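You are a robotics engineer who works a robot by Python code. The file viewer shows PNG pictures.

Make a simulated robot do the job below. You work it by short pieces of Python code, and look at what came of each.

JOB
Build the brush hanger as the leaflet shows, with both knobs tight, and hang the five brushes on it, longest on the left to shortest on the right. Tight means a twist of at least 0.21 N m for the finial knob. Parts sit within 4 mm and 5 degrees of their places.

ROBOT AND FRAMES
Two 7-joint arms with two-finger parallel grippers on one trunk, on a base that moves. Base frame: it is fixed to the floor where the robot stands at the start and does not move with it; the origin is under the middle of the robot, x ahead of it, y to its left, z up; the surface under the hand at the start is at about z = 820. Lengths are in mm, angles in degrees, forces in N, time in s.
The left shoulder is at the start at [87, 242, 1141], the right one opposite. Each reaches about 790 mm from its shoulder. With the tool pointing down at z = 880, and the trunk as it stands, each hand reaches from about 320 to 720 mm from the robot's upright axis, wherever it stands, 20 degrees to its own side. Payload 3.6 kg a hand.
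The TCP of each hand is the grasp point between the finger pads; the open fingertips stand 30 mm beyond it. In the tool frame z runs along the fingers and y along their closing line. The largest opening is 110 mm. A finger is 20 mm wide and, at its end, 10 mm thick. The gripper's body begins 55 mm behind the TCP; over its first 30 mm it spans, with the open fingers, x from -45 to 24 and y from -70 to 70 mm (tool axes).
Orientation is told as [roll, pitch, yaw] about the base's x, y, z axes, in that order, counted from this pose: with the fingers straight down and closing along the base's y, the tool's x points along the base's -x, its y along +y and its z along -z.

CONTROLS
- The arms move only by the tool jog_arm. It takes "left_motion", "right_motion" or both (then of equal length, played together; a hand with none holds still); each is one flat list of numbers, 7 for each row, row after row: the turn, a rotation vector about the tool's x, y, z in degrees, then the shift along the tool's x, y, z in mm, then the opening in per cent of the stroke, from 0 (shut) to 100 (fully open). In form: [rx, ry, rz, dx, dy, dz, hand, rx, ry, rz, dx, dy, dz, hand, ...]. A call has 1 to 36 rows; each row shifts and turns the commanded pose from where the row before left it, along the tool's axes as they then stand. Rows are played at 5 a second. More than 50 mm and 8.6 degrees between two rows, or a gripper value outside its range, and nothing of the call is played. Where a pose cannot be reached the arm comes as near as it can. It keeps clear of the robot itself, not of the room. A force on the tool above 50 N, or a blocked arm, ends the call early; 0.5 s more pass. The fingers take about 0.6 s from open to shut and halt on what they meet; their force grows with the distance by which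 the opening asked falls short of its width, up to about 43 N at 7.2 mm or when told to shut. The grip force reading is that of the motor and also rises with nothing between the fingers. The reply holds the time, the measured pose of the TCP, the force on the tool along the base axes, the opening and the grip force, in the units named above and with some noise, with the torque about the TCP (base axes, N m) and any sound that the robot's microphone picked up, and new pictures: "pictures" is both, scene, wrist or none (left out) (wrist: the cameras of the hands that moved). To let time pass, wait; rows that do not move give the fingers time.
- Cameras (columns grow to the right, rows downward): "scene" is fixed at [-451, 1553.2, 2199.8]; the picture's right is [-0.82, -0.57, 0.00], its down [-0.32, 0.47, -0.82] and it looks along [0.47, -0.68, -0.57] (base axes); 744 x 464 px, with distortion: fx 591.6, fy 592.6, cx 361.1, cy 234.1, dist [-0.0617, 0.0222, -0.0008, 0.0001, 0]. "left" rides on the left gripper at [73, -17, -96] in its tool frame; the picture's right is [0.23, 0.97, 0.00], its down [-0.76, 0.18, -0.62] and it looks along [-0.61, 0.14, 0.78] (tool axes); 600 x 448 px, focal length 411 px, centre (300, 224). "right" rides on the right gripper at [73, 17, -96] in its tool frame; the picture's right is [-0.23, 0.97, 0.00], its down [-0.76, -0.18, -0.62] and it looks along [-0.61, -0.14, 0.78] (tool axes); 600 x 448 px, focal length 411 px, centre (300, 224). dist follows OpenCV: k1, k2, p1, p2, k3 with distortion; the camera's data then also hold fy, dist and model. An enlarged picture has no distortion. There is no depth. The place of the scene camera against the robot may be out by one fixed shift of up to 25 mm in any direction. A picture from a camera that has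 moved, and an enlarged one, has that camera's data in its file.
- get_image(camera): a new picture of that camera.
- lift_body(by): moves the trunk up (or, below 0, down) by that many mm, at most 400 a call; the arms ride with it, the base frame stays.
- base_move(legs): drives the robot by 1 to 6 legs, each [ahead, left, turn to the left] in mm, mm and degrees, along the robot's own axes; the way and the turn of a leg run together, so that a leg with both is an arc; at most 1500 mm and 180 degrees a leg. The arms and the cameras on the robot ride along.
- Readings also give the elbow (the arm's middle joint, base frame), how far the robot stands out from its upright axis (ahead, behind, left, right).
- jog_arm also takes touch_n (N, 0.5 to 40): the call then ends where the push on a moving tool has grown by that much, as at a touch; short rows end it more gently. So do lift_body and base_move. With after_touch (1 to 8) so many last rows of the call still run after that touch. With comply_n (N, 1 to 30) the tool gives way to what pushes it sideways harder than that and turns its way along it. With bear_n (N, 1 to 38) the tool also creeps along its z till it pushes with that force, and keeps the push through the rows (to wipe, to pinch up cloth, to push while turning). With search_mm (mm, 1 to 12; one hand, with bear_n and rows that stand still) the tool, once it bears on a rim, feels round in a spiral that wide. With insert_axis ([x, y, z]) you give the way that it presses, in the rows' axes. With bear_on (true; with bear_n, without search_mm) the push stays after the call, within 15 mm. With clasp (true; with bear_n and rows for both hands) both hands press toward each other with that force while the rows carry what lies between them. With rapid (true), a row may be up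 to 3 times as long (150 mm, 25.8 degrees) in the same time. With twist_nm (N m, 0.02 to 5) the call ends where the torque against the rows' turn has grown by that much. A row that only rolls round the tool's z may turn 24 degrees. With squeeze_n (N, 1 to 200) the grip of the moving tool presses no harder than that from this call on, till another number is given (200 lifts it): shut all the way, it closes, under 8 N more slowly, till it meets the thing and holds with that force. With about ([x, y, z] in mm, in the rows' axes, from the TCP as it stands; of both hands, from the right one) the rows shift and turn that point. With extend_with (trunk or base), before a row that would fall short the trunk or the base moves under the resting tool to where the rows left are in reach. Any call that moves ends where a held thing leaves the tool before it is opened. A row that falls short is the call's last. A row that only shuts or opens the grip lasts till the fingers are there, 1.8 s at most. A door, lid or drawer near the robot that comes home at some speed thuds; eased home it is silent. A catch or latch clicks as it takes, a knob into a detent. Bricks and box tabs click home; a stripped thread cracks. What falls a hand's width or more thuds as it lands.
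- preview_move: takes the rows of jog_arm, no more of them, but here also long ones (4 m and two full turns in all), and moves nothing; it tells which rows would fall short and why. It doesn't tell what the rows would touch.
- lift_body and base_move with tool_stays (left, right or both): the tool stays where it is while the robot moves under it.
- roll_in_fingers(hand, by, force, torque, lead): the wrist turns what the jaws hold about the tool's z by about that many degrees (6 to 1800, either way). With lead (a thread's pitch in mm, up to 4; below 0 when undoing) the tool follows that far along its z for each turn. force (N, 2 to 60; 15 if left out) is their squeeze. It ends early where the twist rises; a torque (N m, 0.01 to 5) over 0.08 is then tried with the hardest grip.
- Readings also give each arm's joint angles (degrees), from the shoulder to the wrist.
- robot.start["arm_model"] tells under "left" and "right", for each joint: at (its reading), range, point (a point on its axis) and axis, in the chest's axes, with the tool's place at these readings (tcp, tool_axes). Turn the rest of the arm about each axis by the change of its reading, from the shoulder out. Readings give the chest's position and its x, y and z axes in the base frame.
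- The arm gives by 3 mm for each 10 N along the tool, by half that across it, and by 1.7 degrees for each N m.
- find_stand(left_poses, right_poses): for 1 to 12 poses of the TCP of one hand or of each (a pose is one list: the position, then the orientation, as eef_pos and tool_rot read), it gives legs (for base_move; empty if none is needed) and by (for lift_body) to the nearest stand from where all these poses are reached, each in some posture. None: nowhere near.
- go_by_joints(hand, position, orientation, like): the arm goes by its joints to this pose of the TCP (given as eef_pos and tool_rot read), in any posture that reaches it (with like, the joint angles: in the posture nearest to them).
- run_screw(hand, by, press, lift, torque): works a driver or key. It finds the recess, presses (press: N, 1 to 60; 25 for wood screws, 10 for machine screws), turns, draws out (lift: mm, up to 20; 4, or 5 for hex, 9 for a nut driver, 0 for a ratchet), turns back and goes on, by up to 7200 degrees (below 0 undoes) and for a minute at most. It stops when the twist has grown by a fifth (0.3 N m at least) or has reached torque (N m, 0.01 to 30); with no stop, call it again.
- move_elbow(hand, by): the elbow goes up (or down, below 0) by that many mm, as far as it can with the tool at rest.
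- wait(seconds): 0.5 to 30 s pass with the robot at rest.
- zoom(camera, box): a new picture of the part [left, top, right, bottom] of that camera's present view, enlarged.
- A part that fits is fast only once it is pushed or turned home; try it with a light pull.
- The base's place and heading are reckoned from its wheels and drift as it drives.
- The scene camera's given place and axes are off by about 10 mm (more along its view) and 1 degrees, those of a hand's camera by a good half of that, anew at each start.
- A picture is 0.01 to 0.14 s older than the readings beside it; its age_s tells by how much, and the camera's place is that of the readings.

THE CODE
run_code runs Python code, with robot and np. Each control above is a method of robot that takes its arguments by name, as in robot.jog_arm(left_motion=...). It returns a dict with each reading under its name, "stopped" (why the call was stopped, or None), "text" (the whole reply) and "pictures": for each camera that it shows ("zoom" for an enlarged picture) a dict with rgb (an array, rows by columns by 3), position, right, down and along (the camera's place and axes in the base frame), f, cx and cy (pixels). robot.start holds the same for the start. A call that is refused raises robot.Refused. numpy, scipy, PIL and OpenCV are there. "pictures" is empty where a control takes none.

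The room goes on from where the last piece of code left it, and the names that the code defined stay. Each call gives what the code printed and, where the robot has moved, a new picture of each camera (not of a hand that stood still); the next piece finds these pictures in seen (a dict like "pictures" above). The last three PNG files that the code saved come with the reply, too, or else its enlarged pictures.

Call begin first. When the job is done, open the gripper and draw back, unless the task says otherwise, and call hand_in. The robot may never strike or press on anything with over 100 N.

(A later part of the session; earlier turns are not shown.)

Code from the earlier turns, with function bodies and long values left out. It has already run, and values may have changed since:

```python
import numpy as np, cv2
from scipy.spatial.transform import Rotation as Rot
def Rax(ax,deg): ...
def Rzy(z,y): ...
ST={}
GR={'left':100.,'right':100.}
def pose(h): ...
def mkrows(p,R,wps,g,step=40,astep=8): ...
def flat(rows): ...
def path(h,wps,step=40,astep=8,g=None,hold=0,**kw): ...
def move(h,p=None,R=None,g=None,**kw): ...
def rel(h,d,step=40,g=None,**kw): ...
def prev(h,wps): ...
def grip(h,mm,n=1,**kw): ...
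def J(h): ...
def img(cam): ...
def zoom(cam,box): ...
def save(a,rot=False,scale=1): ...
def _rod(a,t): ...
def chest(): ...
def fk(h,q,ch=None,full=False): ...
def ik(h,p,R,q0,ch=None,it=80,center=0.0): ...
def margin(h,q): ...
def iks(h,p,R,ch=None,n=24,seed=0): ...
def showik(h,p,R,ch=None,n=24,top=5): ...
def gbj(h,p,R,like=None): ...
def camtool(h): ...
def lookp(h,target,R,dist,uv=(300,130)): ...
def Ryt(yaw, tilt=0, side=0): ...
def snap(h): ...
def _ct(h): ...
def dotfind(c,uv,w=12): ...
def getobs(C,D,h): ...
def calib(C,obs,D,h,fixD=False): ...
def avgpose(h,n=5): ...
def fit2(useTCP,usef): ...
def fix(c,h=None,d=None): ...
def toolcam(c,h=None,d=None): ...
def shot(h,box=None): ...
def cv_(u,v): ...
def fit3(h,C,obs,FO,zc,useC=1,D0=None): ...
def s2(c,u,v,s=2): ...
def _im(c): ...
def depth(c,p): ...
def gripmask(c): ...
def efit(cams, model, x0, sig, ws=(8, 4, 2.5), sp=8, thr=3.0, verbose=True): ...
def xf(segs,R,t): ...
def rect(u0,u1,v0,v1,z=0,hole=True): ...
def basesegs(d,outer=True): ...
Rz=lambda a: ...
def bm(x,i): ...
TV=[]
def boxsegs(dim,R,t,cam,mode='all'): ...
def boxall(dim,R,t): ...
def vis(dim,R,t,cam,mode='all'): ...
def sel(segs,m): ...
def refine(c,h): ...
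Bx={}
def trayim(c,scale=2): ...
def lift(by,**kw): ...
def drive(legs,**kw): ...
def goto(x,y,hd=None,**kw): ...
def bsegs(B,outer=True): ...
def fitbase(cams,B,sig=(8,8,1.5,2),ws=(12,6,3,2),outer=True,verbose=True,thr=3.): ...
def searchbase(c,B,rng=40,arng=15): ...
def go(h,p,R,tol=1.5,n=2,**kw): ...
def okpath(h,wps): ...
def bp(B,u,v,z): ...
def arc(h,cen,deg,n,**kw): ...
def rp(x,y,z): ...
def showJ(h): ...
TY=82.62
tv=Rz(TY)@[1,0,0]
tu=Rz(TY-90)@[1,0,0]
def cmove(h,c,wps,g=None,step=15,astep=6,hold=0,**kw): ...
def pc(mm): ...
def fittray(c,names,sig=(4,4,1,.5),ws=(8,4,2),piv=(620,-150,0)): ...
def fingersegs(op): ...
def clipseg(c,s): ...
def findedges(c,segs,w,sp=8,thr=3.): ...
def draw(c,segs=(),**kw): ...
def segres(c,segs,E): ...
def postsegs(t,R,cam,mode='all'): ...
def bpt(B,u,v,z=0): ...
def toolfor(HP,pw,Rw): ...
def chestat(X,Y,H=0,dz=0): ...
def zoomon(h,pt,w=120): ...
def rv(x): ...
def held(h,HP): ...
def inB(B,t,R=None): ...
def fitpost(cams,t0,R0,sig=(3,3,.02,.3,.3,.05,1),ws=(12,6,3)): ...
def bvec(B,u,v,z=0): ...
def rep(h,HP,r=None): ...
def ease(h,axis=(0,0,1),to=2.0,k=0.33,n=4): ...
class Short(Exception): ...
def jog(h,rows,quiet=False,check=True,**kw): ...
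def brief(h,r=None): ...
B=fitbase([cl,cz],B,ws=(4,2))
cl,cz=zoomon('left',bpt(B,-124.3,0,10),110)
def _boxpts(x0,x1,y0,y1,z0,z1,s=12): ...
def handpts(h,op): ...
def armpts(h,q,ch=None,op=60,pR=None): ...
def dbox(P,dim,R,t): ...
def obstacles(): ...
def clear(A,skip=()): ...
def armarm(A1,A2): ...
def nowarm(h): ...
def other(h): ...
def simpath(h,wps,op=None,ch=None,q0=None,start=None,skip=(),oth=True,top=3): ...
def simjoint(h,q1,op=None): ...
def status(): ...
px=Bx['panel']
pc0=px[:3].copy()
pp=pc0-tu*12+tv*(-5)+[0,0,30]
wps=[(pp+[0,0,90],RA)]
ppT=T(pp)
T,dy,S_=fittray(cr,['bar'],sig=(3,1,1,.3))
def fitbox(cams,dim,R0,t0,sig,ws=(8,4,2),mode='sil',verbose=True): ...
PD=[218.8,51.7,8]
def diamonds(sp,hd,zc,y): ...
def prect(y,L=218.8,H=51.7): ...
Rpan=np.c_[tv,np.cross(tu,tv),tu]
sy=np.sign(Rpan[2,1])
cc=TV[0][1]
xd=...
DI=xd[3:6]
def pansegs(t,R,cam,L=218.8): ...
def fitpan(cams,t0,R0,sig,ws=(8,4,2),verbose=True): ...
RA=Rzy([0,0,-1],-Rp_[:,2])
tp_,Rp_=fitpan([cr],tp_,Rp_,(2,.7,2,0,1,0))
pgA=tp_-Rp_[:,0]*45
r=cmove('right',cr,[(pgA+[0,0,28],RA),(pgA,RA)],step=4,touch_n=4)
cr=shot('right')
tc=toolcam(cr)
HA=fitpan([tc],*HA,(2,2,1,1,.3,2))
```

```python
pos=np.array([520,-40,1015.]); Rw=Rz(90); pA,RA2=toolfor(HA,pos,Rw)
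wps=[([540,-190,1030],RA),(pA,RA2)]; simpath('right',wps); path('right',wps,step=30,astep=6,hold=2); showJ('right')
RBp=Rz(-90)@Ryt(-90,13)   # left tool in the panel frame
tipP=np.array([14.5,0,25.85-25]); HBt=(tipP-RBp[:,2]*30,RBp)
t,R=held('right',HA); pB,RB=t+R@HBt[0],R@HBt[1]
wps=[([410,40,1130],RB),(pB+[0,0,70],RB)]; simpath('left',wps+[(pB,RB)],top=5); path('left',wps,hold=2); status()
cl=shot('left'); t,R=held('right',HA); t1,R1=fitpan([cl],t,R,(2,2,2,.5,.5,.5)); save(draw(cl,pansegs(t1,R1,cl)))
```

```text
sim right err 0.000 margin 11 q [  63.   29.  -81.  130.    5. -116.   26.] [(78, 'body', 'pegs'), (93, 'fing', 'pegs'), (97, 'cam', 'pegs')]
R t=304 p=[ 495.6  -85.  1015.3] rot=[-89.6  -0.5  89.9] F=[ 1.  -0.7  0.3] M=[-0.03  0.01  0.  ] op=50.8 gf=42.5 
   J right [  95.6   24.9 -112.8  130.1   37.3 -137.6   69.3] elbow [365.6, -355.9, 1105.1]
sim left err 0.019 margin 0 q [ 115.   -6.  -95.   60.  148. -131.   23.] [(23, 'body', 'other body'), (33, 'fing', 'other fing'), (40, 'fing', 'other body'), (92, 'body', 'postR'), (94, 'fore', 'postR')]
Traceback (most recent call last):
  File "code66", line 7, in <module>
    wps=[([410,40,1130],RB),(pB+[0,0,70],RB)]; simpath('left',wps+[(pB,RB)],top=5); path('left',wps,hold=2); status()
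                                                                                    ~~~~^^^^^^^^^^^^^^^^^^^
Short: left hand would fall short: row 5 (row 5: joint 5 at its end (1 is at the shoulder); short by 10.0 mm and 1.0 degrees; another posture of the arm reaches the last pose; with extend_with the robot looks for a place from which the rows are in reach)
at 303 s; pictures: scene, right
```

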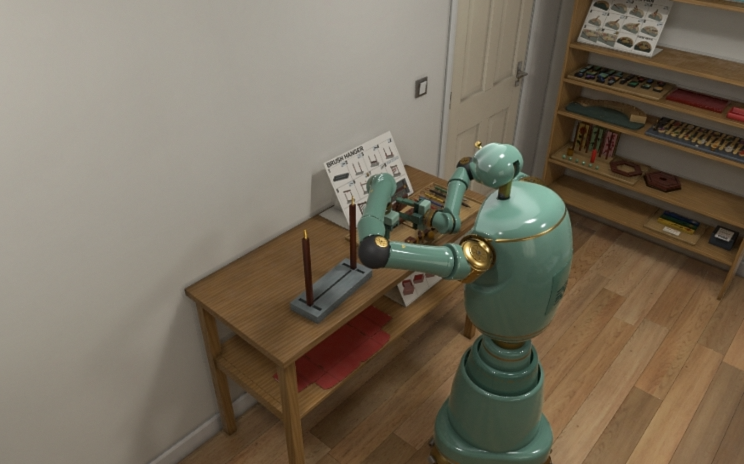

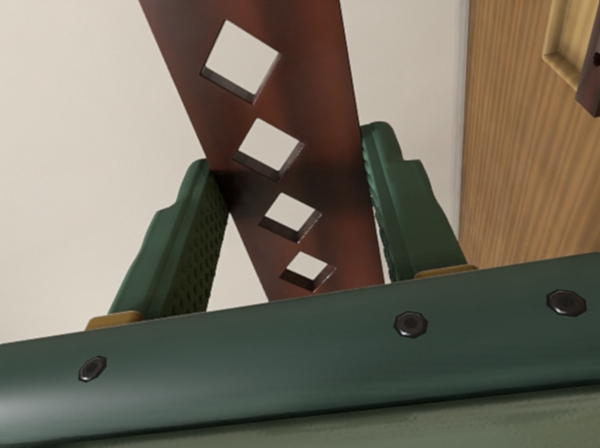

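```python
for wps in ([([450,150,1090],RB),([470,60,1095],RB),(pB+[0,0,55],RB)],[([445,200,1080],Ryt(-90,0)),([460,70,1090],Ryt(-90,0)),(pB+[0,0,55],RB)]):
    simpath('left',wps+[(pB,RB)],top=4); ok=okpath('left',wps+[(pB,RB)])
    if ok: break
if ok:
    path('left',wps,hold=2); status()
    cl=shot('left'); t,R=held('right',HA); t1,R1=fitpan([cl],t,R,(2,2,2,.5,.5,.5)); save(draw(cl,pansegs(t1,R1,cl)))
```

```text
sim left err 0.000 margin 7 q [ 115.   -6.  -95.   60.  148. -131.   23.] [(23, 'body', 'other body'), (35, 'fing', 'other fing'), (43, 'body', 'postR'), (48, 'fing', 'other body')]
L t=306 p=[ 517.8  -29.1 1102.2] rot=[ -0.3  13.3 -90. ] F=[ 0.4  0.8 -0.8] M=[ 0.01 -0.01 -0.01] op=29.7 gf=0.1 
L t=306 p=[ 517.8  -29.1 1102.2] rot=[ -0.3  13.3 -90. ] F=[ 0.4  0.8 -0.8] M=[ 0.01 -0.01 -0.01] op=29.7 gf=0.1 
   J left [ 126.7   -7.7 -104.3   55.9  160.6 -128.4   16.5] elbow [358.3, 166.3, 1270.9]
   clear [(114, 'cam', 'postR'), (134, 'fore', 'postR'), (154, 'fing', 'postR')]
R t=306 p=[ 495.5  -84.6 1015.5] rot=[-89.7  -0.5  89.9] F=[ 0.4  0.7 -0.8] M=[-0.06  0.03  0.  ] op=50.8 gf=42.8 
   J right [  95.7   24.9 -112.8  130.2   37.3 -137.6   69.3] elbow [365.6, -355.9, 1105.1]
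   clear [(79, 'body', 'pegs'), (93, 'fing', 'pegs'), (97, 'cam', 'pegs')]
   arms [(45, 'fing', 'fing'), (52, 'fing', 'body')] robot [-9.4, -3.1, -1.0] [58.9, -1.3, 1145.6]
fit [ 3.02 -0.04 -1.02 -1.04  0.   -0.31] n [80] med 0.61 sd [1.28 0.18 1.94 0.16 0.5  0.1 ]
at 306 s; pictures: scene, left, im0054.png
```

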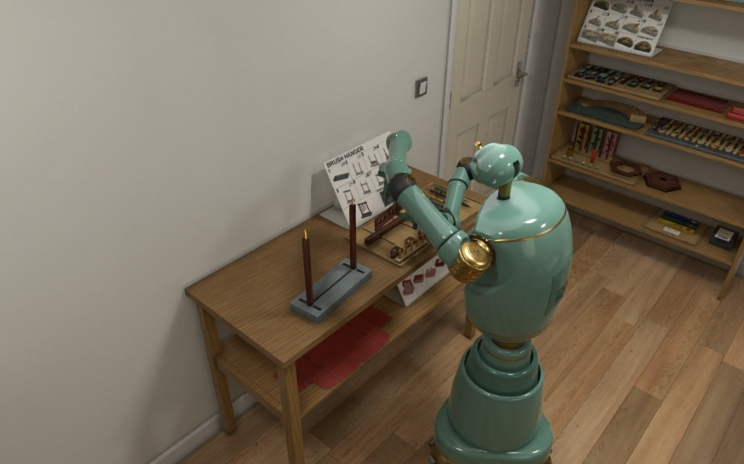

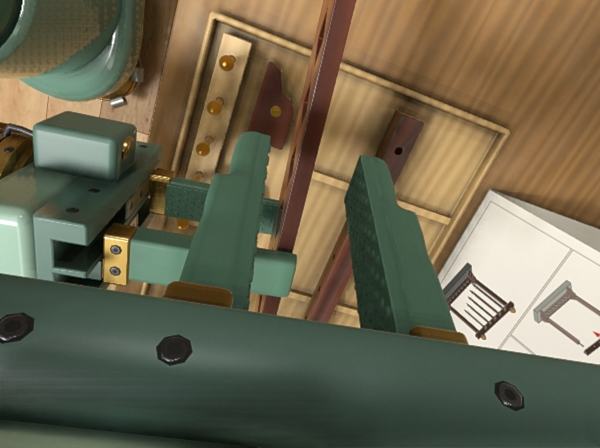

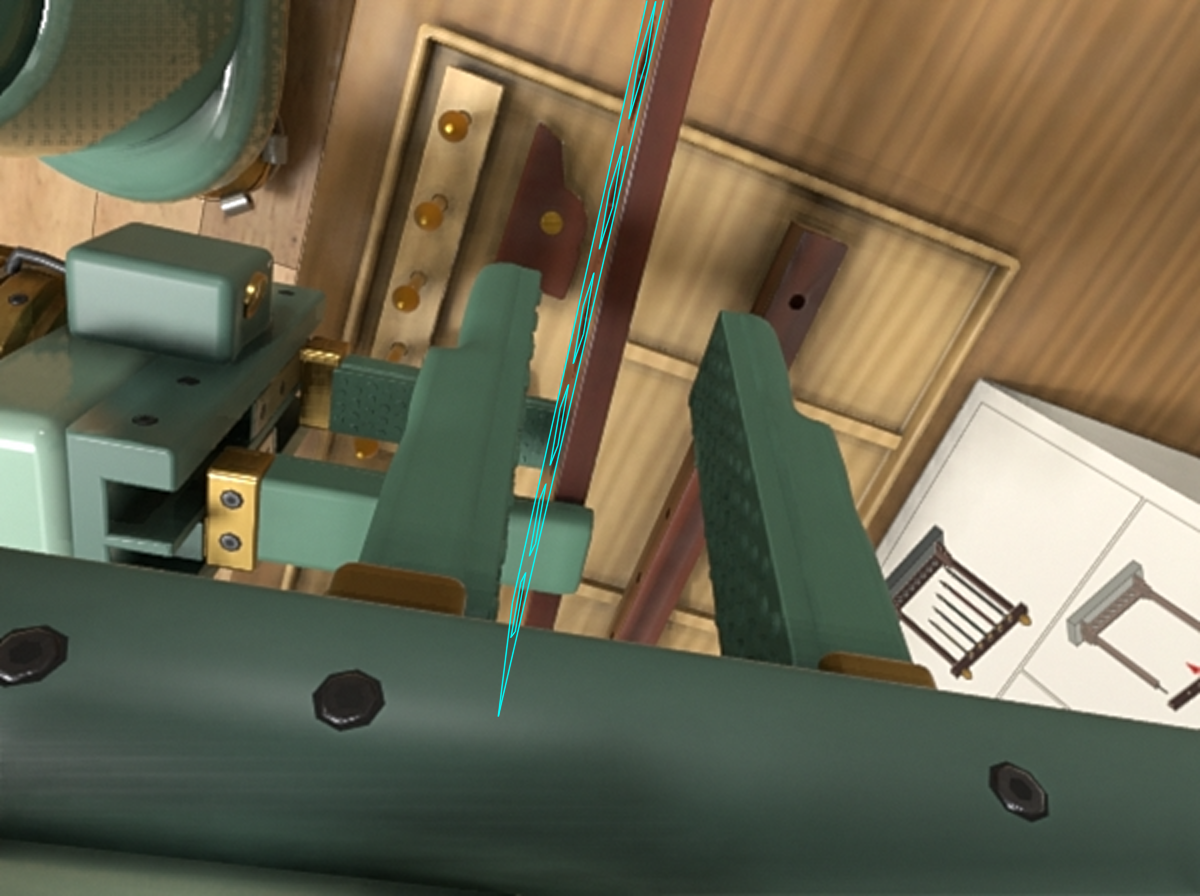

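```python
t,R=held('right',HA); pB,RB=t+R@HBt[0],R@HBt[1]
go('left',pB,RB,step=8,tol=1.2,touch_n=5)
cl=shot('left'); tcl=toolcam(cl); t,R=held('right',HA); pp,RR=pose('left')
tb,Rb=fitbox([tcl],[218.8,8,51.7],RR.T@R,RR.T@(t-pp),(0,3,0,0,0,1),ws=(10,5,2)); print(tb,RR.T@(t-pp))
off=(tb+Rb[:,0]*14.5)[1]; print('off',off)
if abs(off)>0.7: jog('left',[[0,0,0,0,off,0,GR['left']]],quiet=True)
grip('left',0,n=2); brief('right')
t,R=held('right',HA); pp,RR=pose('left'); HB=(RR.T@(t-pp),RR.T@R); print(HB)
```

```text
L t=310 p=[ 519.1  -32.4 1045.7] rot=[  0.2  13.6 -89.9] F=[ 0.1  0.1 -0.8] M=[ 0.   -0.01  0.03] op=29.7 gf=0.0 
fit [0.   0.55 0.   0.   0.   0.13] n [75] med 0.36 sd [0.05 0.07]
[-14.2    0.94  27.83] [-14.2    0.39  27.83]
off 0.9890658289867119
L t=311 p=[ 519.4  -32.3 1046.3] rot=[  0.1  13.5 -90.1] F=[-1.  -1.2  0. ] M=[-0.02  0.11  0.07] op=7.5 gf=42.9 
R t=311 p=[ 495.9  -85.2 1015.5] rot=[-89.9  -0.5  89.8] F=[ 0.8  0.1 -0.3] M=[-0.04 -0.05 -0.03] op=50.8 gf=43.4 
(array([-14.45,   0.55,  28.06]), array([[ 0.97, -0.  ,  0.23],
       [-0.  , -1.  ,  0.  ],
       [ 0.23, -0.  , -0.97]]))
at 311 s; pictures: scene, left
```

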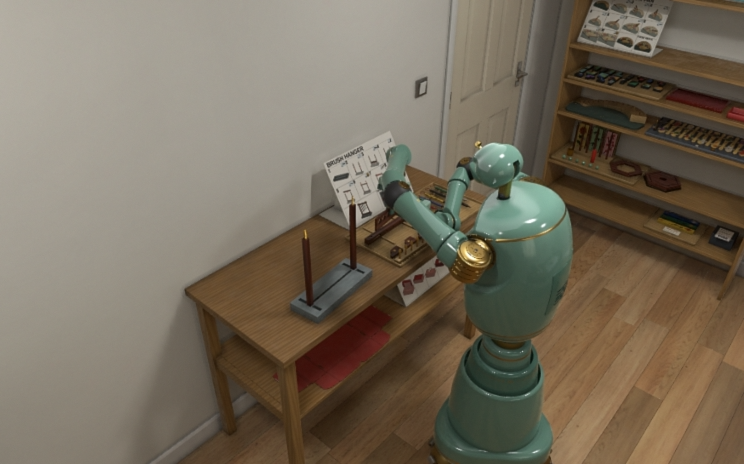

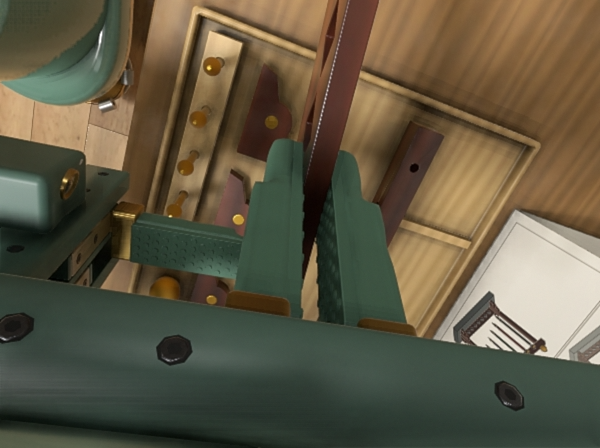

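```python
HB=(HB[0]*[1,0,1],HB[1])
grip('right',80,n=2)
pp,RR=pose('right'); wps=[(pp+[-38,-10,0],RR),(pp+[-45,-120,0],RR),([500,-260,1040],Ryt(150,35))]
simpath('right',wps); path('right',wps,step=20); 
cl=shot('left')
Rw=Rz(B[3]); RBw=Rw@HB[1].T
def pl(pos): return toolfor(HB,np.array(pos,float),Rw)
wps=[pl([450,-20,1000]),pl([450,140,960]),pl([455,B[1],925]),pl(bpt(B,0,60,26+22))]
simpath('left',wps+[pl(bpt(B,0,0,26+15)),pl(bpt(B,0,0,26-10))],top=5)
path('left',wps,step=30,hold=2); status()
```

```text
R t=312 p=[ 496.   -85.1 1015.2] rot=[-89.8  -0.7  89.8] F=[-0.3  0.   0.5] M=[ 0.02 -0.01  0.  ] op=79.8 gf=0.0 
sim right err 0.154 margin 0 q [ 115.   51.  -96.  123.  106. -118.  -40.] [(19, 'fing', 'other body'), (71, 'fore', 'other fore'), (77, 'body', 'pegs')]
Traceback (most recent call last):
  File "code69", line 5, in <module>
    simpath('right',wps); path('right',wps,step=20);
                          ~~~~^^^^^^^^^^^^^^^^^^^^^
Short: right hand would fall short: row 6, 7, 8, 9, 10, 11, 12, 13, 14, 15, 16, 17, 18, 19, 20 (row 6: joint 4 at its end (1 is at the shoulder); short by 7.0 mm and 0.0 degrees; another posture of the arm reaches the last pose; with extend_with the robot looks for a place from which the rows are in reach)
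at 312 s; pictures: scene, right
```

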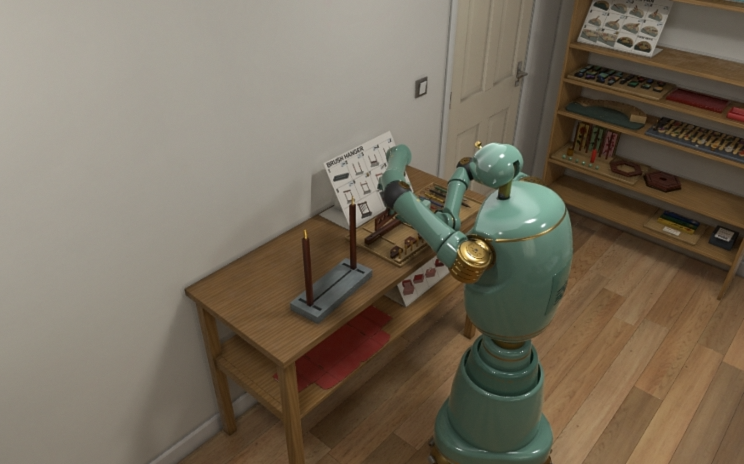

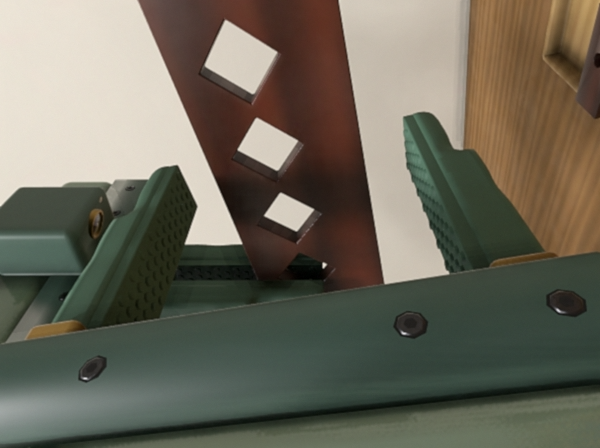

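```python
wps=[(pp+[0,-130,0],RR),([530,-280,1030],Ryt(150,45))]
simpath('right',wps); path('right',wps,step=25); showJ('right')
Rw=Rz(B[3])
def pl(pos): return toolfor(HB,np.array(pos,float),Rw)
wps=[pl([450,-20,990]),pl([450,140,960]),pl([455,B[1],925]),pl(bpt(B,0,60,26+22))]
simpath('left',wps+[pl(bpt(B,0,0,26+15)),pl(bpt(B,0,0,26-10))],top=5)
path('left',wps,step=30,hold=2); status()
```

```text
sim right err 0.000 margin 3 q [ 106.   52.  -92.  122.   90. -120.  -42.] [(22, 'fing', 'other body'), (29, 'body', 'other body'), (74, 'fore', 'other body')]
R t=316 p=[ 529.6 -281.5 1031. ] rot=[ -0.2  45.  150.3] F=[ 0.9 -0.4 -1.2] M=[-0.02 -0.02  0.02] op=79.8 gf=0.0 
   J right [ 134.6   46.3 -124.5  123.2   88.9  -97.   -42.3] elbow [277.6, -456.4, 1253.3]
sim left err 0.000 margin 16 q [  96.   41.  -92.   84.  115. -114.   -9.] [(15, 'fing', 'slab'), (28, 'cam', 'postL'), (28, 'fore', 'postR'), (32, 'wrist', 'postR'), (48, 'body', 'postR')]
L t=320 p=[502.7 282.7 929.7] rot=[  0.   13.1 -91.3] F=[-0.4 -0.2  0.2] M=[ 0.04 -0.02 -0.01] op=7.5 gf=42.9 
L t=320 p=[502.7 282.7 929.7] rot=[  0.   13.1 -91.3] F=[-0.4 -0.2  0.2] M=[ 0.04 -0.02 -0.01] op=7.5 gf=42.9 
   J left [ 109.9   48.4 -106.   102.9  121.1 -109.6   -1.2] elbow [310.9, 451.4, 1167.1]
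   clear [(44, 'fore', 'postR'), (46, 'fing', 'slab'), (48, 'wrist', 'postR')]
R t=320 p=[ 529.3 -281.3 1031.4] rot=[ -0.4  45.  150. ] F=[-0.1 -0.1 -0.3] M=[ 0.    0.02 -0.01] op=79.8 gf=0.0 
   J right [ 134.6   46.3 -124.5  123.2   88.8  -97.   -42.1] elbow [277.6, -456.4, 1253.3]
   clear [(161, 'body', 'pegs'), (171, 'fing', 'pegs'), (183, 'fing', 'table')]
   arms [(361, 'fore', 'fore'), (363, 'upper', 'upper')] robot [-9.4, -3.1, -1.0] [60.4, -1.7, 1142.4]
at 320 s; pictures: scene, right, left
```

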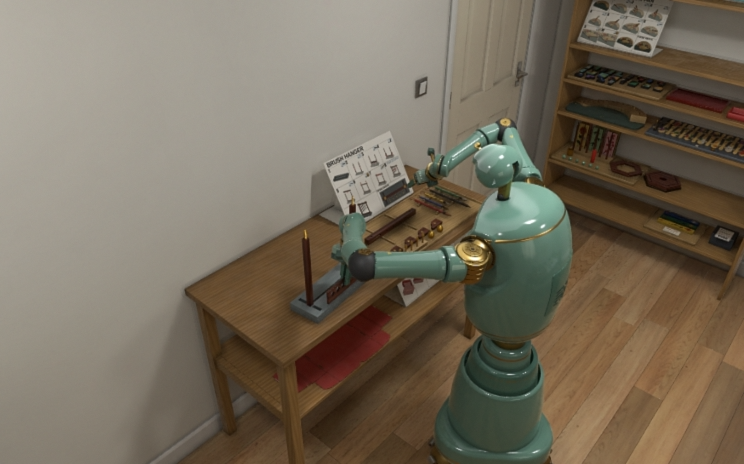

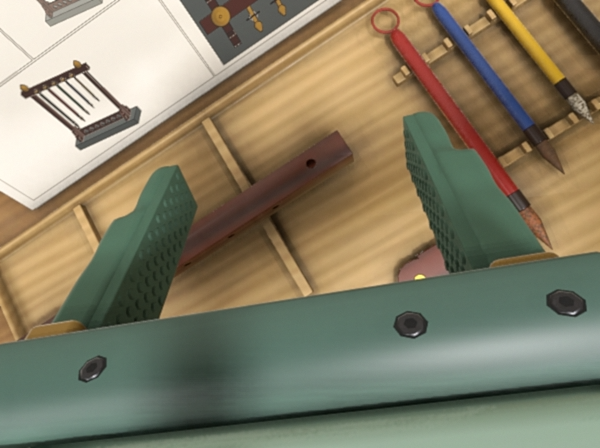

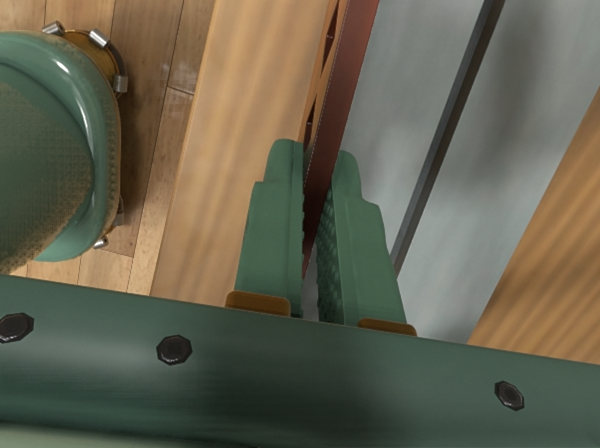

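```python
for yaw,tilt,dist in [(215,70,290),(225,70,290),(205,70,300)]:
    R=Ryt(yaw,tilt); p=lookp('right',bpt(B,-85,10,15),R,dist,(300,130)); print(p)
    wps=[([500,-120,1020],Ryt(185,60)),(p,R)]
    simpath('right',wps); ok=okpath('right',wps)
    if ok: break
if ok:
    path('right',wps,g=100,hold=2); showJ('right')
    cr=shot('right'); B=fitbase([cr],searchbase(cr,B,8,1),ws=(6,3,2)); t,R=held('left',HB); print(inB(B,t))
    save(draw(cr,bsegs(B)+pansegs(t,R,cr)))
```

```text
[446.63 100.34 970.16]
sim right err 0.000 margin 9 q [ 71.  12. -86. 121.  25. -90. -83.] [(67, 'fing', 'other body'), (76, 'body', 'pegs'), (80, 'fing', 'postR')]
R t=323 p=[447.3 103.5 965.4] rot=[   0.8   69.7 -144.4] F=[0.3 0.2 0.1] M=[ 0.01 -0.03 -0.01] op=109.9 gf=0.1 
   J right [ 109.1    2.9 -118.5  120.    32.8  -87.   -40.2] elbow [389.4, -237.7, 1173.8]
fit [566.04 272.89 852.03  88.52] n [169] med 0.19 sd [0.23 0.15 0.28 0.06]
[ 0.27 63.34 46.36]
at 323 s; pictures: scene, right, im0055.png
```

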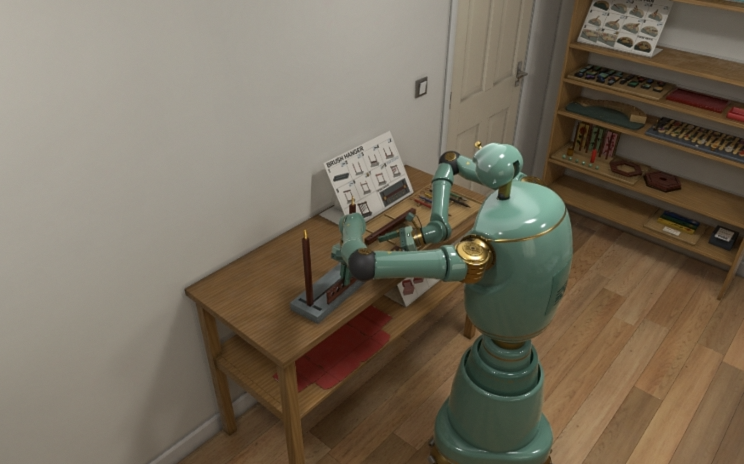

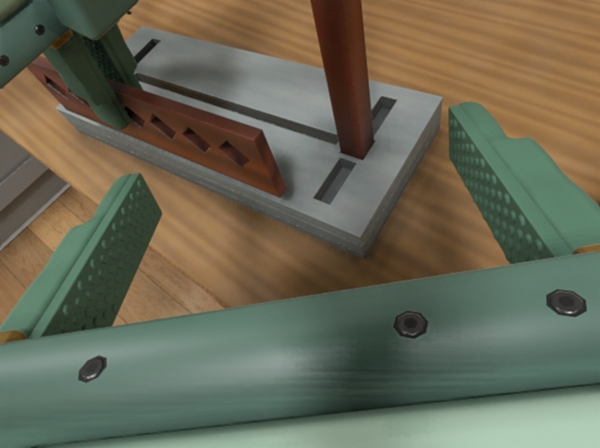

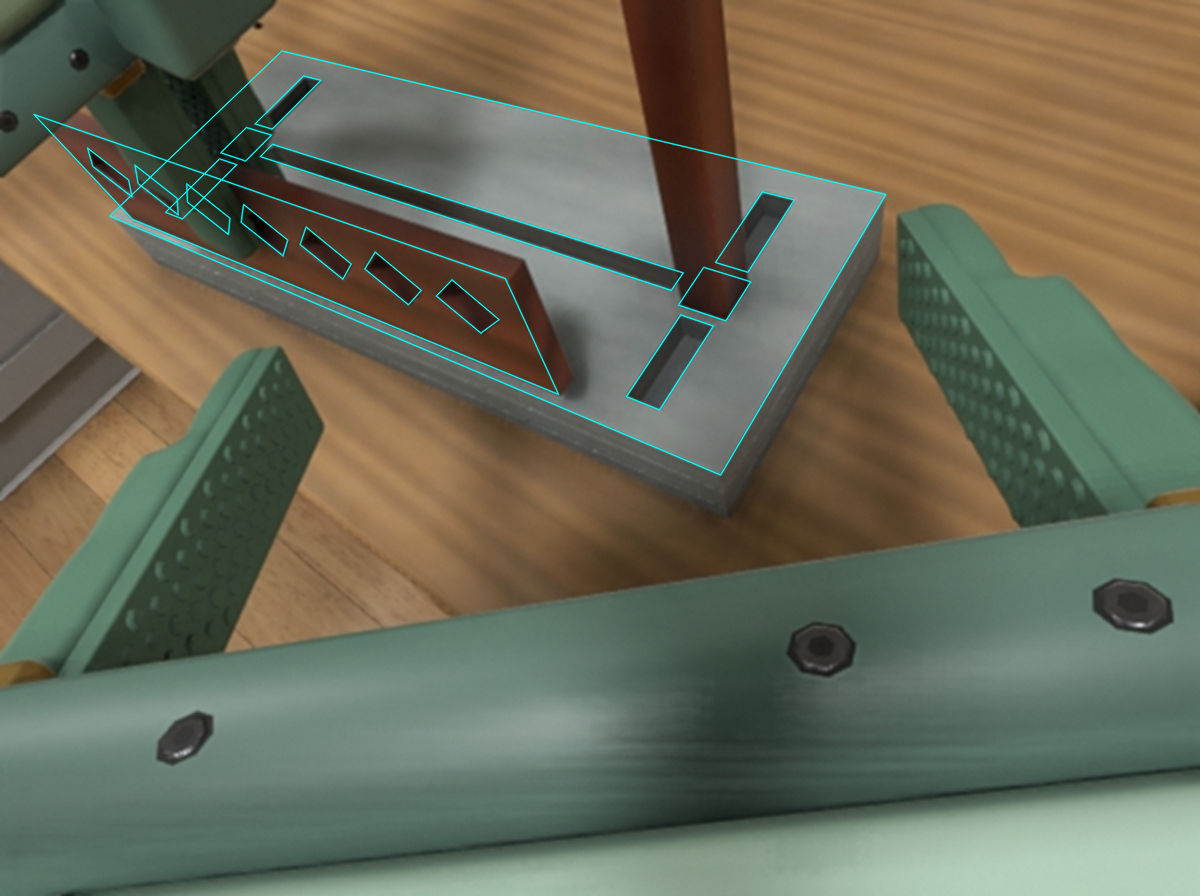

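```python
Rw=Rz(B[3])
wps=[pl(bpt(B,0,30,26+12)),pl(bpt(B,0,0,26+7))]
r=path('left',wps,step=8,touch_n=4); go('left',*pl(bpt(B,0,0,26+6)),tol=1.2,hold=2); status()
cr,cz=zoomon('right',bpt(B,-70,0,15),240); B=fitbase([cr,cz],B,ws=(3,2)); t,R=held('left',HB); print(inB(B,t))
cl=shot('left'); tcl=toolcam(cl)
t1,R1=fitpan([cr,cz],t,R,(1.5,1,1.5,.3,.4,.3),ws=(6,3,2)); print(inB(B,t1),np.degrees(Rot.from_matrix(Rw.T@R1).as_rotvec()))
save(draw(cz,bsegs(B)+pansegs(t1,R1,cz)))
Bl=fitbase([cl],B,sig=(2,2,.5,.5),ws=(5,3,2)); tl,Rl=cl['tp']+cl['tR']@HB[0],cl['tR']@HB[1]; print('left cam',inB(Bl,tl),np.degrees(Rot.from_matrix(Rz(Bl[3]).T@Rl).as_rotvec()))
save(draw(cl,bsegs(Bl)+boxsegs([218.8,8,51.7],Rl,tl,cl)))
```

```text
L t=326 p=[568.6 278.1 914.8] rot=[  0.2  13.4 -91.7] F=[ 1.2 -0.5 -1.1] M=[0.01 0.   0.02] op=7.5 gf=42.9 
L t=328 p=[566.4 279.6 914.9] rot=[  0.2  13.1 -91.3] F=[-0.7  0.9 -0.3] M=[-0.02 -0.02  0.01] op=7.5 gf=43.4 
L t=328 p=[566.4 279.6 914.9] rot=[  0.2  13.1 -91.3] F=[-0.7  0.9 -0.3] M=[-0.02 -0.02  0.01] op=7.5 gf=43.4 
   J left [ 104.3   39.8 -103.    84.1  118.5 -107.4  -11.7] elbow [338.7, 413.2, 1149.2]
   clear [(28, 'fore', 'postR'), (29, 'cam', 'postL'), (31, 'fing', 'slab')]
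R t=328 p=[447.6 103.2 965.3] rot=[   0.7   69.6 -144.5] F=[-0.3  0.3  0.6] M=[-0.03  0.03 -0.02] op=109.9 gf=0.1 
   J right [ 109.1    2.9 -118.5  120.    32.8  -87.   -40.2] elbow [389.4, -237.7, 1173.8]
   clear [(72, 'body', 'pegs'), (80, 'fing', 'postR'), (83, 'fing', 'pegs')]
   arms [(87, 'body', 'fing'), (120, 'wrist', 'fing')] robot [-9.4, -3.1, -1.0] [59.5, -1.4, 1144.8]
fit [566.17 272.9  851.85  88.54] n [171, 207] med 0.19 sd [0.08 0.07 0.13 0.03]
[-1.01 -0.18 32.44]
fit [-2.09  1.65 -0.19  0.06 -0.15  0.27] n [90, 173] med 0.17 sd [0.29 0.22 0.28 0.09 0.1  0.08]
[-3.1   1.47 32.26] [-0.08 -0.04  0.42]
fit [567.69 271.9  851.76  88.32] n [74] med 0.05 sd [0.05 0.6  0.12 0.07]
left cam [ 0.16  1.62 31.7 ] [0.02 0.19 0.26]
at 328 s; pictures: scene, left, im0056.png, im0057.png
```

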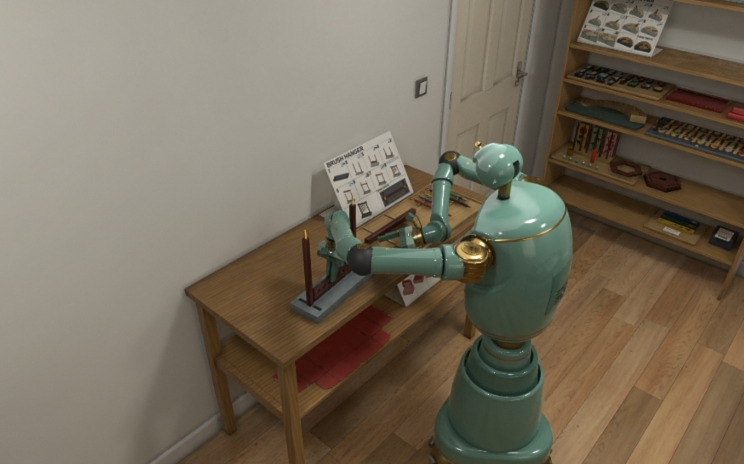

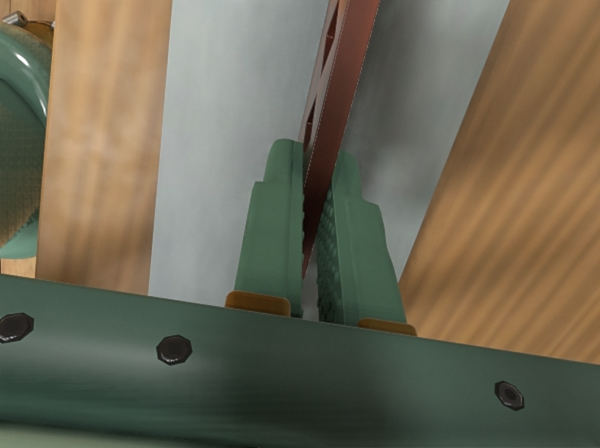

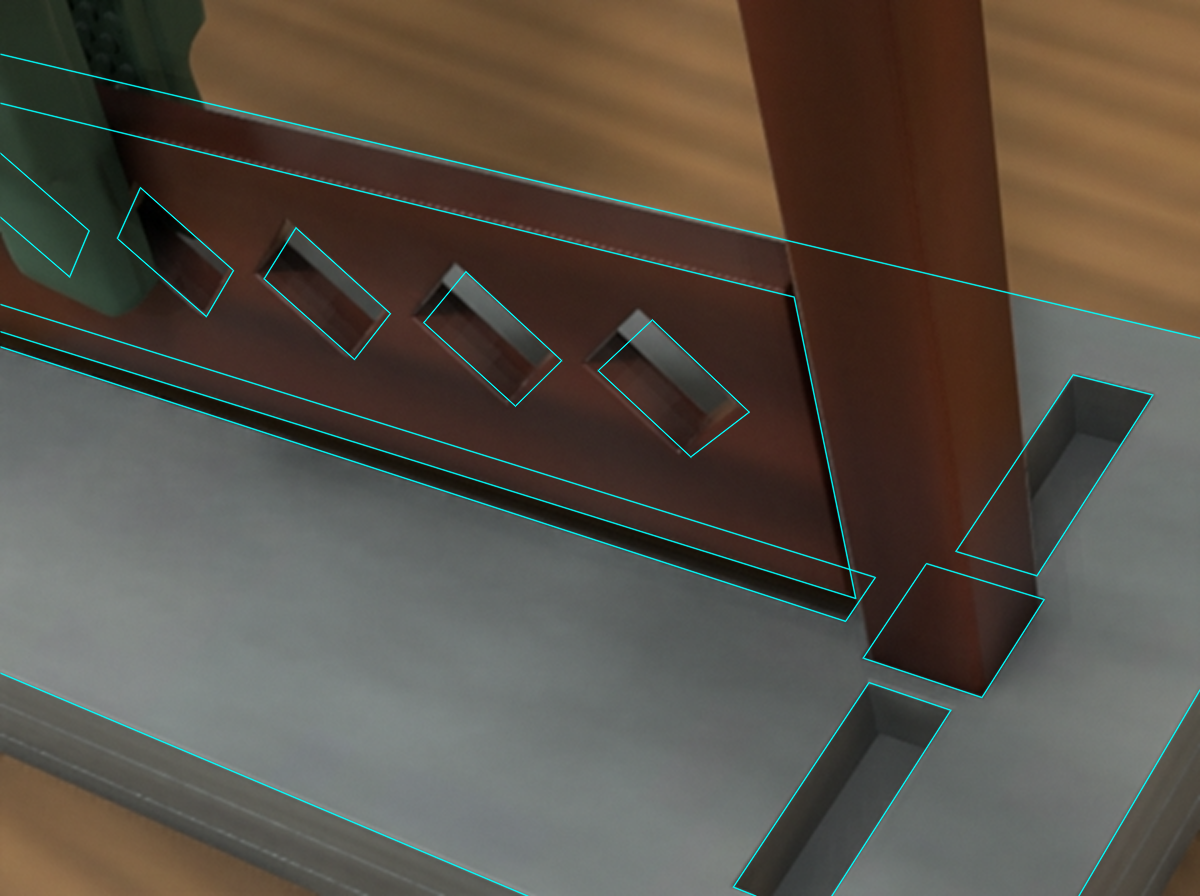

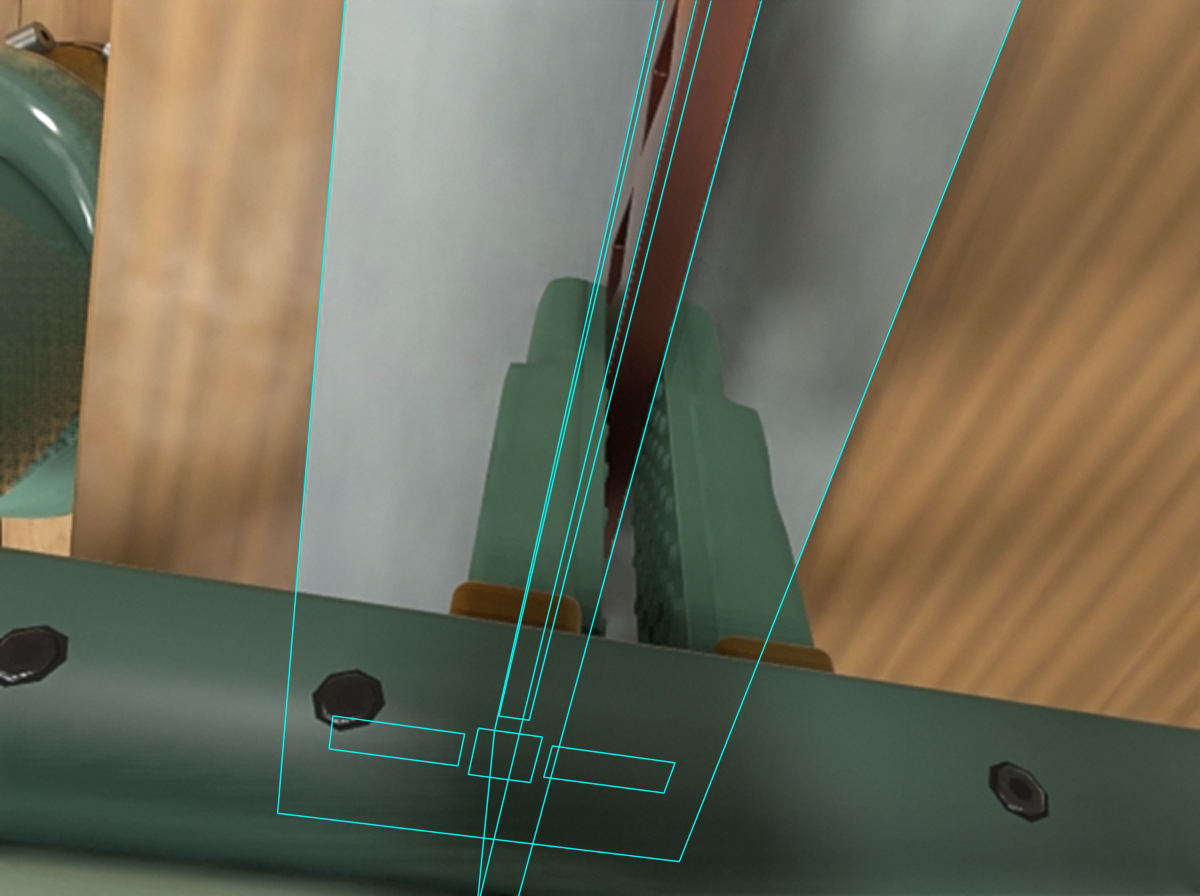

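```python
def about(h,pt,Rd,d=(0,0,0),start=None):
    p,R=start or pose(h); pt=np.array(pt,float); return pt+Rd@(p-pt)+np.array(d,float),Rd@R
t,R=held('left',HB); vax=bvec(B,0,1)
Rd=Rax(vax,-2)@Rz(-0.3); print('right end dz',(Rd@bvec(B,-109,0))[2])
p1,R1=about('left',t,Rd,bvec(B,3.0,-1.5,0))
path('left',[(p1,R1)],astep=1,step=2,hold=2,touch_n=4)
cl=shot('left'); Bl=fitbase([cl],B,sig=(2,.01,.5,.5),ws=(5,3,2)); tl,Rl=cl['tp']+cl['tR']@HB[0],cl['tR']@HB[1]; print('left cam',inB(Bl,tl),np.degrees(Rot.from_matrix(Rz(Bl[3]).T@Rl).as_rotvec()))
cz0=zoomon('right',bpt(B,-95,0,10),120)[1]
r=rel('left',[0,0,-5.5],step=1,touch_n=3); rep('left',HB)
cz=zoomon('right',bpt(B,-95,0,10),120)[1]; save(np.hstack([cz0['rgb'],cz['rgb']]),scale=1.5)
```

```text
right end dz -3.8039929956630414
L t=329 p=[567.2 281.9 913.7] rot=[  0.   14.7 -91.8] F=[-1.   0.   0.1] M=[-0.02  0.02  0.03] op=7.5 gf=43.0 
fit [567.36 272.9  851.39  88.49] n [93] med 0.08 sd [0.05 0.01 0.12 0.06]
left cam [ 2.27  0.17 31.74] [ 0.15 -1.49 -0.28]
L t=331 p=[568.9 282.7 909.2] rot=[  0.   14.6 -91.8] F=[ 0.3  0.3 -0.9] M=[0. 0. 0.] op=7.5 gf=43.4 
   part in B [ 2.95 -2.44 26.55] F [0.3, 0.3, -0.9] M [0.0, 0.0, 0.0]
at 331 s; pictures: scene, left, im0058.png
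```

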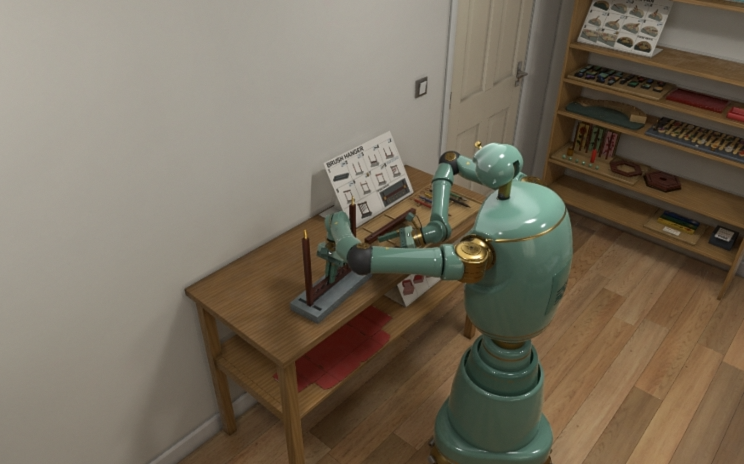

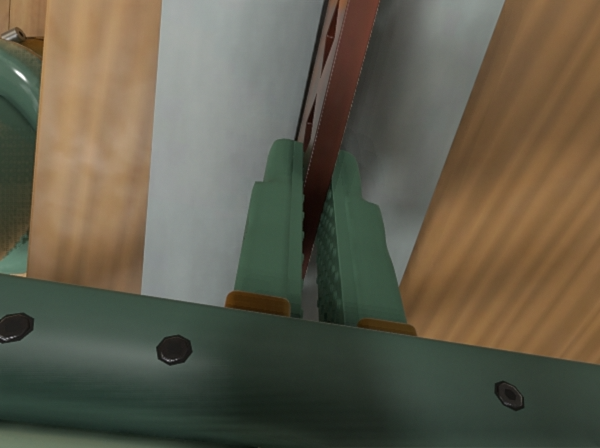

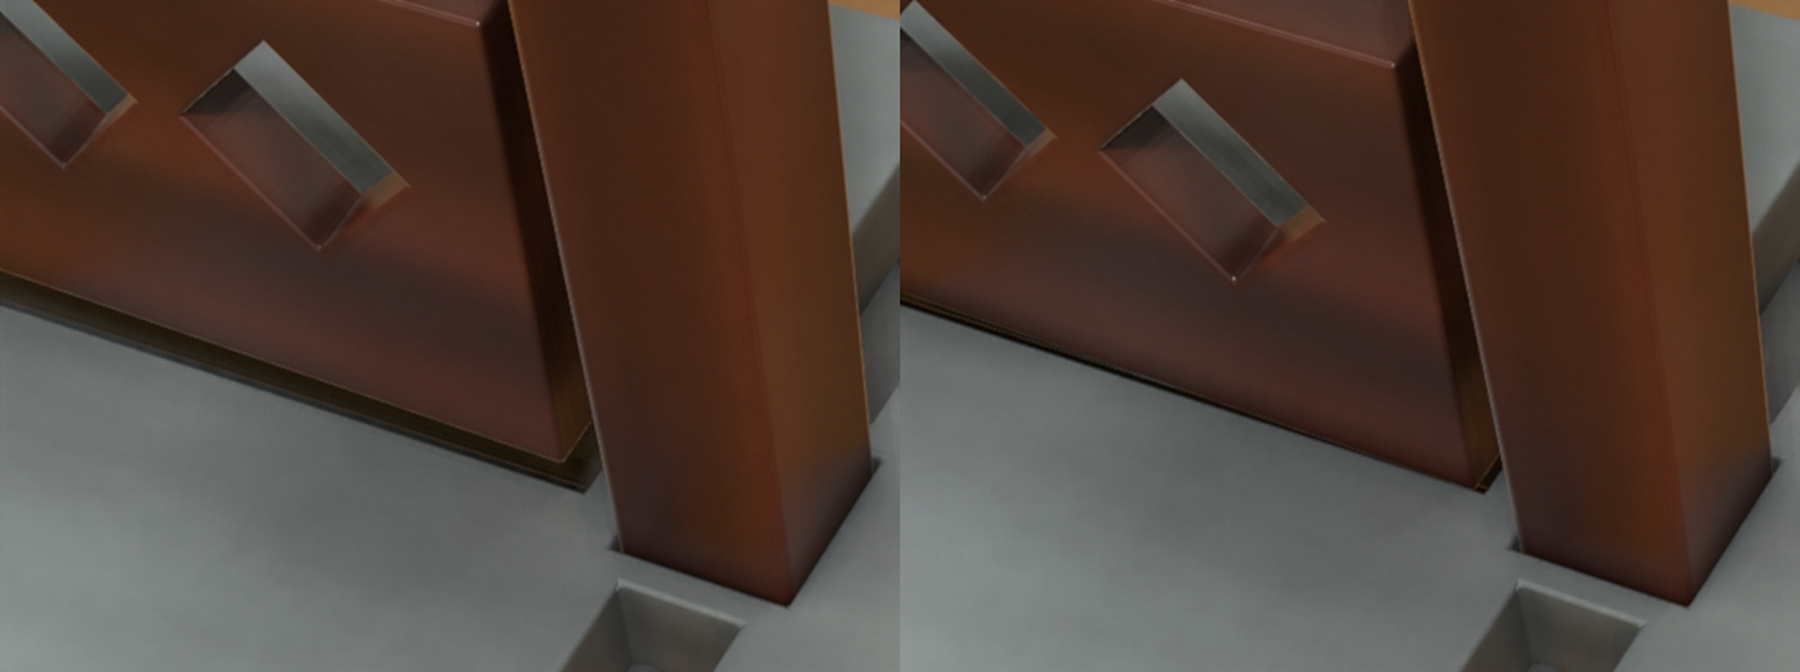

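```python
def leftv():
    global Bl
    cl=shot('left'); Bl=fitbase([cl],B,sig=(2,.01,.5,.5),ws=(5,3,2),verbose=False); tl,Rl=cl['tp']+cl['tR']@HB[0],cl['tR']@HB[1]
    q=inB(Bl,tl); a=np.degrees(Rot.from_matrix(Rz(Bl[3]).T@Rl).as_rotvec()); print('left cam',q,a,'F',ST['left_contact_force'],'M',ST['left_moment']); return q,a
q,a=leftv()
rel('left',bvec(B,0,-q[1]*.8,0),hold=2,quiet=True); q,a=leftv()
r=rel('left',[0,0,-2.5],step=.8,touch_n=3); q,a=leftv()
r=rel('left',bvec(B,-2.0,0,0),step=.5,touch_n=2); q,a=leftv()
cz=zoomon('right',bpt(B,-95,0,10),120)[1]; save(cz,scale=1.5)
```

```text
left cam [ 2.24 -0.73 26.58] [ 0.06 -1.52 -0.27] F [0.3, 0.3, -0.9] M [0.0, 0.0, 0.0]
left cam [ 2.59 -0.05 26.75] [-0.01 -1.6  -0.09] F [0.8, -0.5, -0.1] M [0.01, -0.07, 0.06]
L t=333 p=[567.9 282.1 908.3] rot=[  0.   14.5 -91.6] F=[0.8 1.1 0.2] M=[-0.04 -0.06  0.07] op=7.5 gf=43.3 
left cam [ 1.21  0.04 25.03] [ 0.   -1.37 -0.08] F [0.8, 1.1, 0.2] M [-0.04, -0.06, 0.07]
L t=335 p=[568.2 281.6 907. ] rot=[  0.1  14.8 -91.7] F=[ 0.6  1.2 -0.6] M=[ 0.06 -0.04  0.05] op=7.5 gf=42.7 STOP: stopped in row 4 (left hand): the force on the tool changed by as much as was asked; the commanded pose now lies on the row's line, as far along as th
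left cam [ 1.28 -0.04 24.24] [-0.01 -1.62 -0.15] F [0.6, 1.2, -0.6] M [0.06, -0.04, 0.05]
at 335 s; pictures: scene, im0059.png
```

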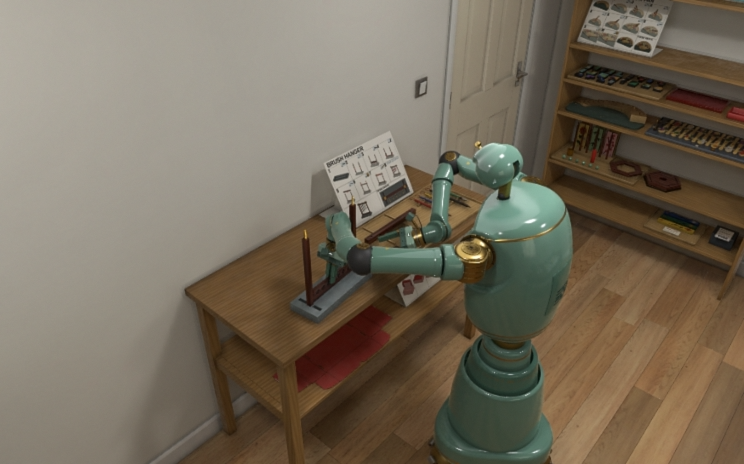

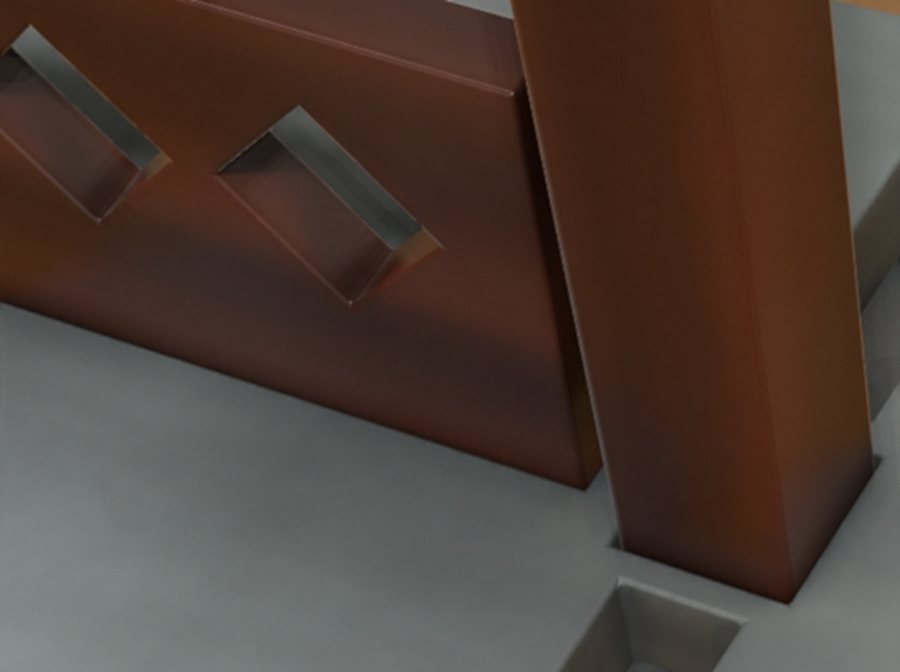

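```python
p1,R1=about('left',bpt(B,-109.5,0,0),Rax(vax,1.6))
r=path('left',[(p1,R1)],astep=.4,step=1,touch_n=5,hold=1); q,a=leftv()
for i in range(5):
    r=rel('left',[0,0,-4],step=1.3,touch_n=8,quiet=True); q,a=leftv()
    if r['stopped'] or ST['left_contact_force'][2]>9: break
cr,cz=zoomon('right',bpt(B,-30,0,15),330); save(cz,scale=2)
```

```text
L t=336 p=[568.1 283.4 904.1] rot=[  0.   13.2 -91.9] F=[ 2.  -1.7 -1.8] M=[ 0.01 -0.09  0.19] op=7.5 gf=43.0 
left cam [ 2.06 -0.04 20.51] [ 0.07 -0.12 -0.26] F [2.0, -1.7, -1.8] M [0.01, -0.09, 0.19]
left cam [ 2.24  0.29 18.28] [-0.12  0.02 -0.22] F [3.0, -1.0, 1.2] M [-0.13, -0.13, 0.2]
left cam [ 1.57  0.18 13.41] [ 0.01 -0.04 -0.28] F [2.1, 1.0, -1.1] M [-0.07, -0.05, 0.16]
L t=340 p=[568.5 283.1 895.4] rot=[ -0.2  13.2 -91.9] F=[-0.1 -1.1  2.1] M=[-0.05  0.07  0.08] op=7.5 gf=42.8 STOP: stopped in row 4 (left hand): the force on the tool changed by as much as was asked; the commanded pose now lies on the row's line, as far along as th
left cam [ 2.09 -0.17 13.22] [ 0.21  0.06 -0.42] F [-0.1, -1.1, 2.1] M [-0.05, 0.07, 0.08]
at 340 s; pictures: scene, left, im0060.png
```

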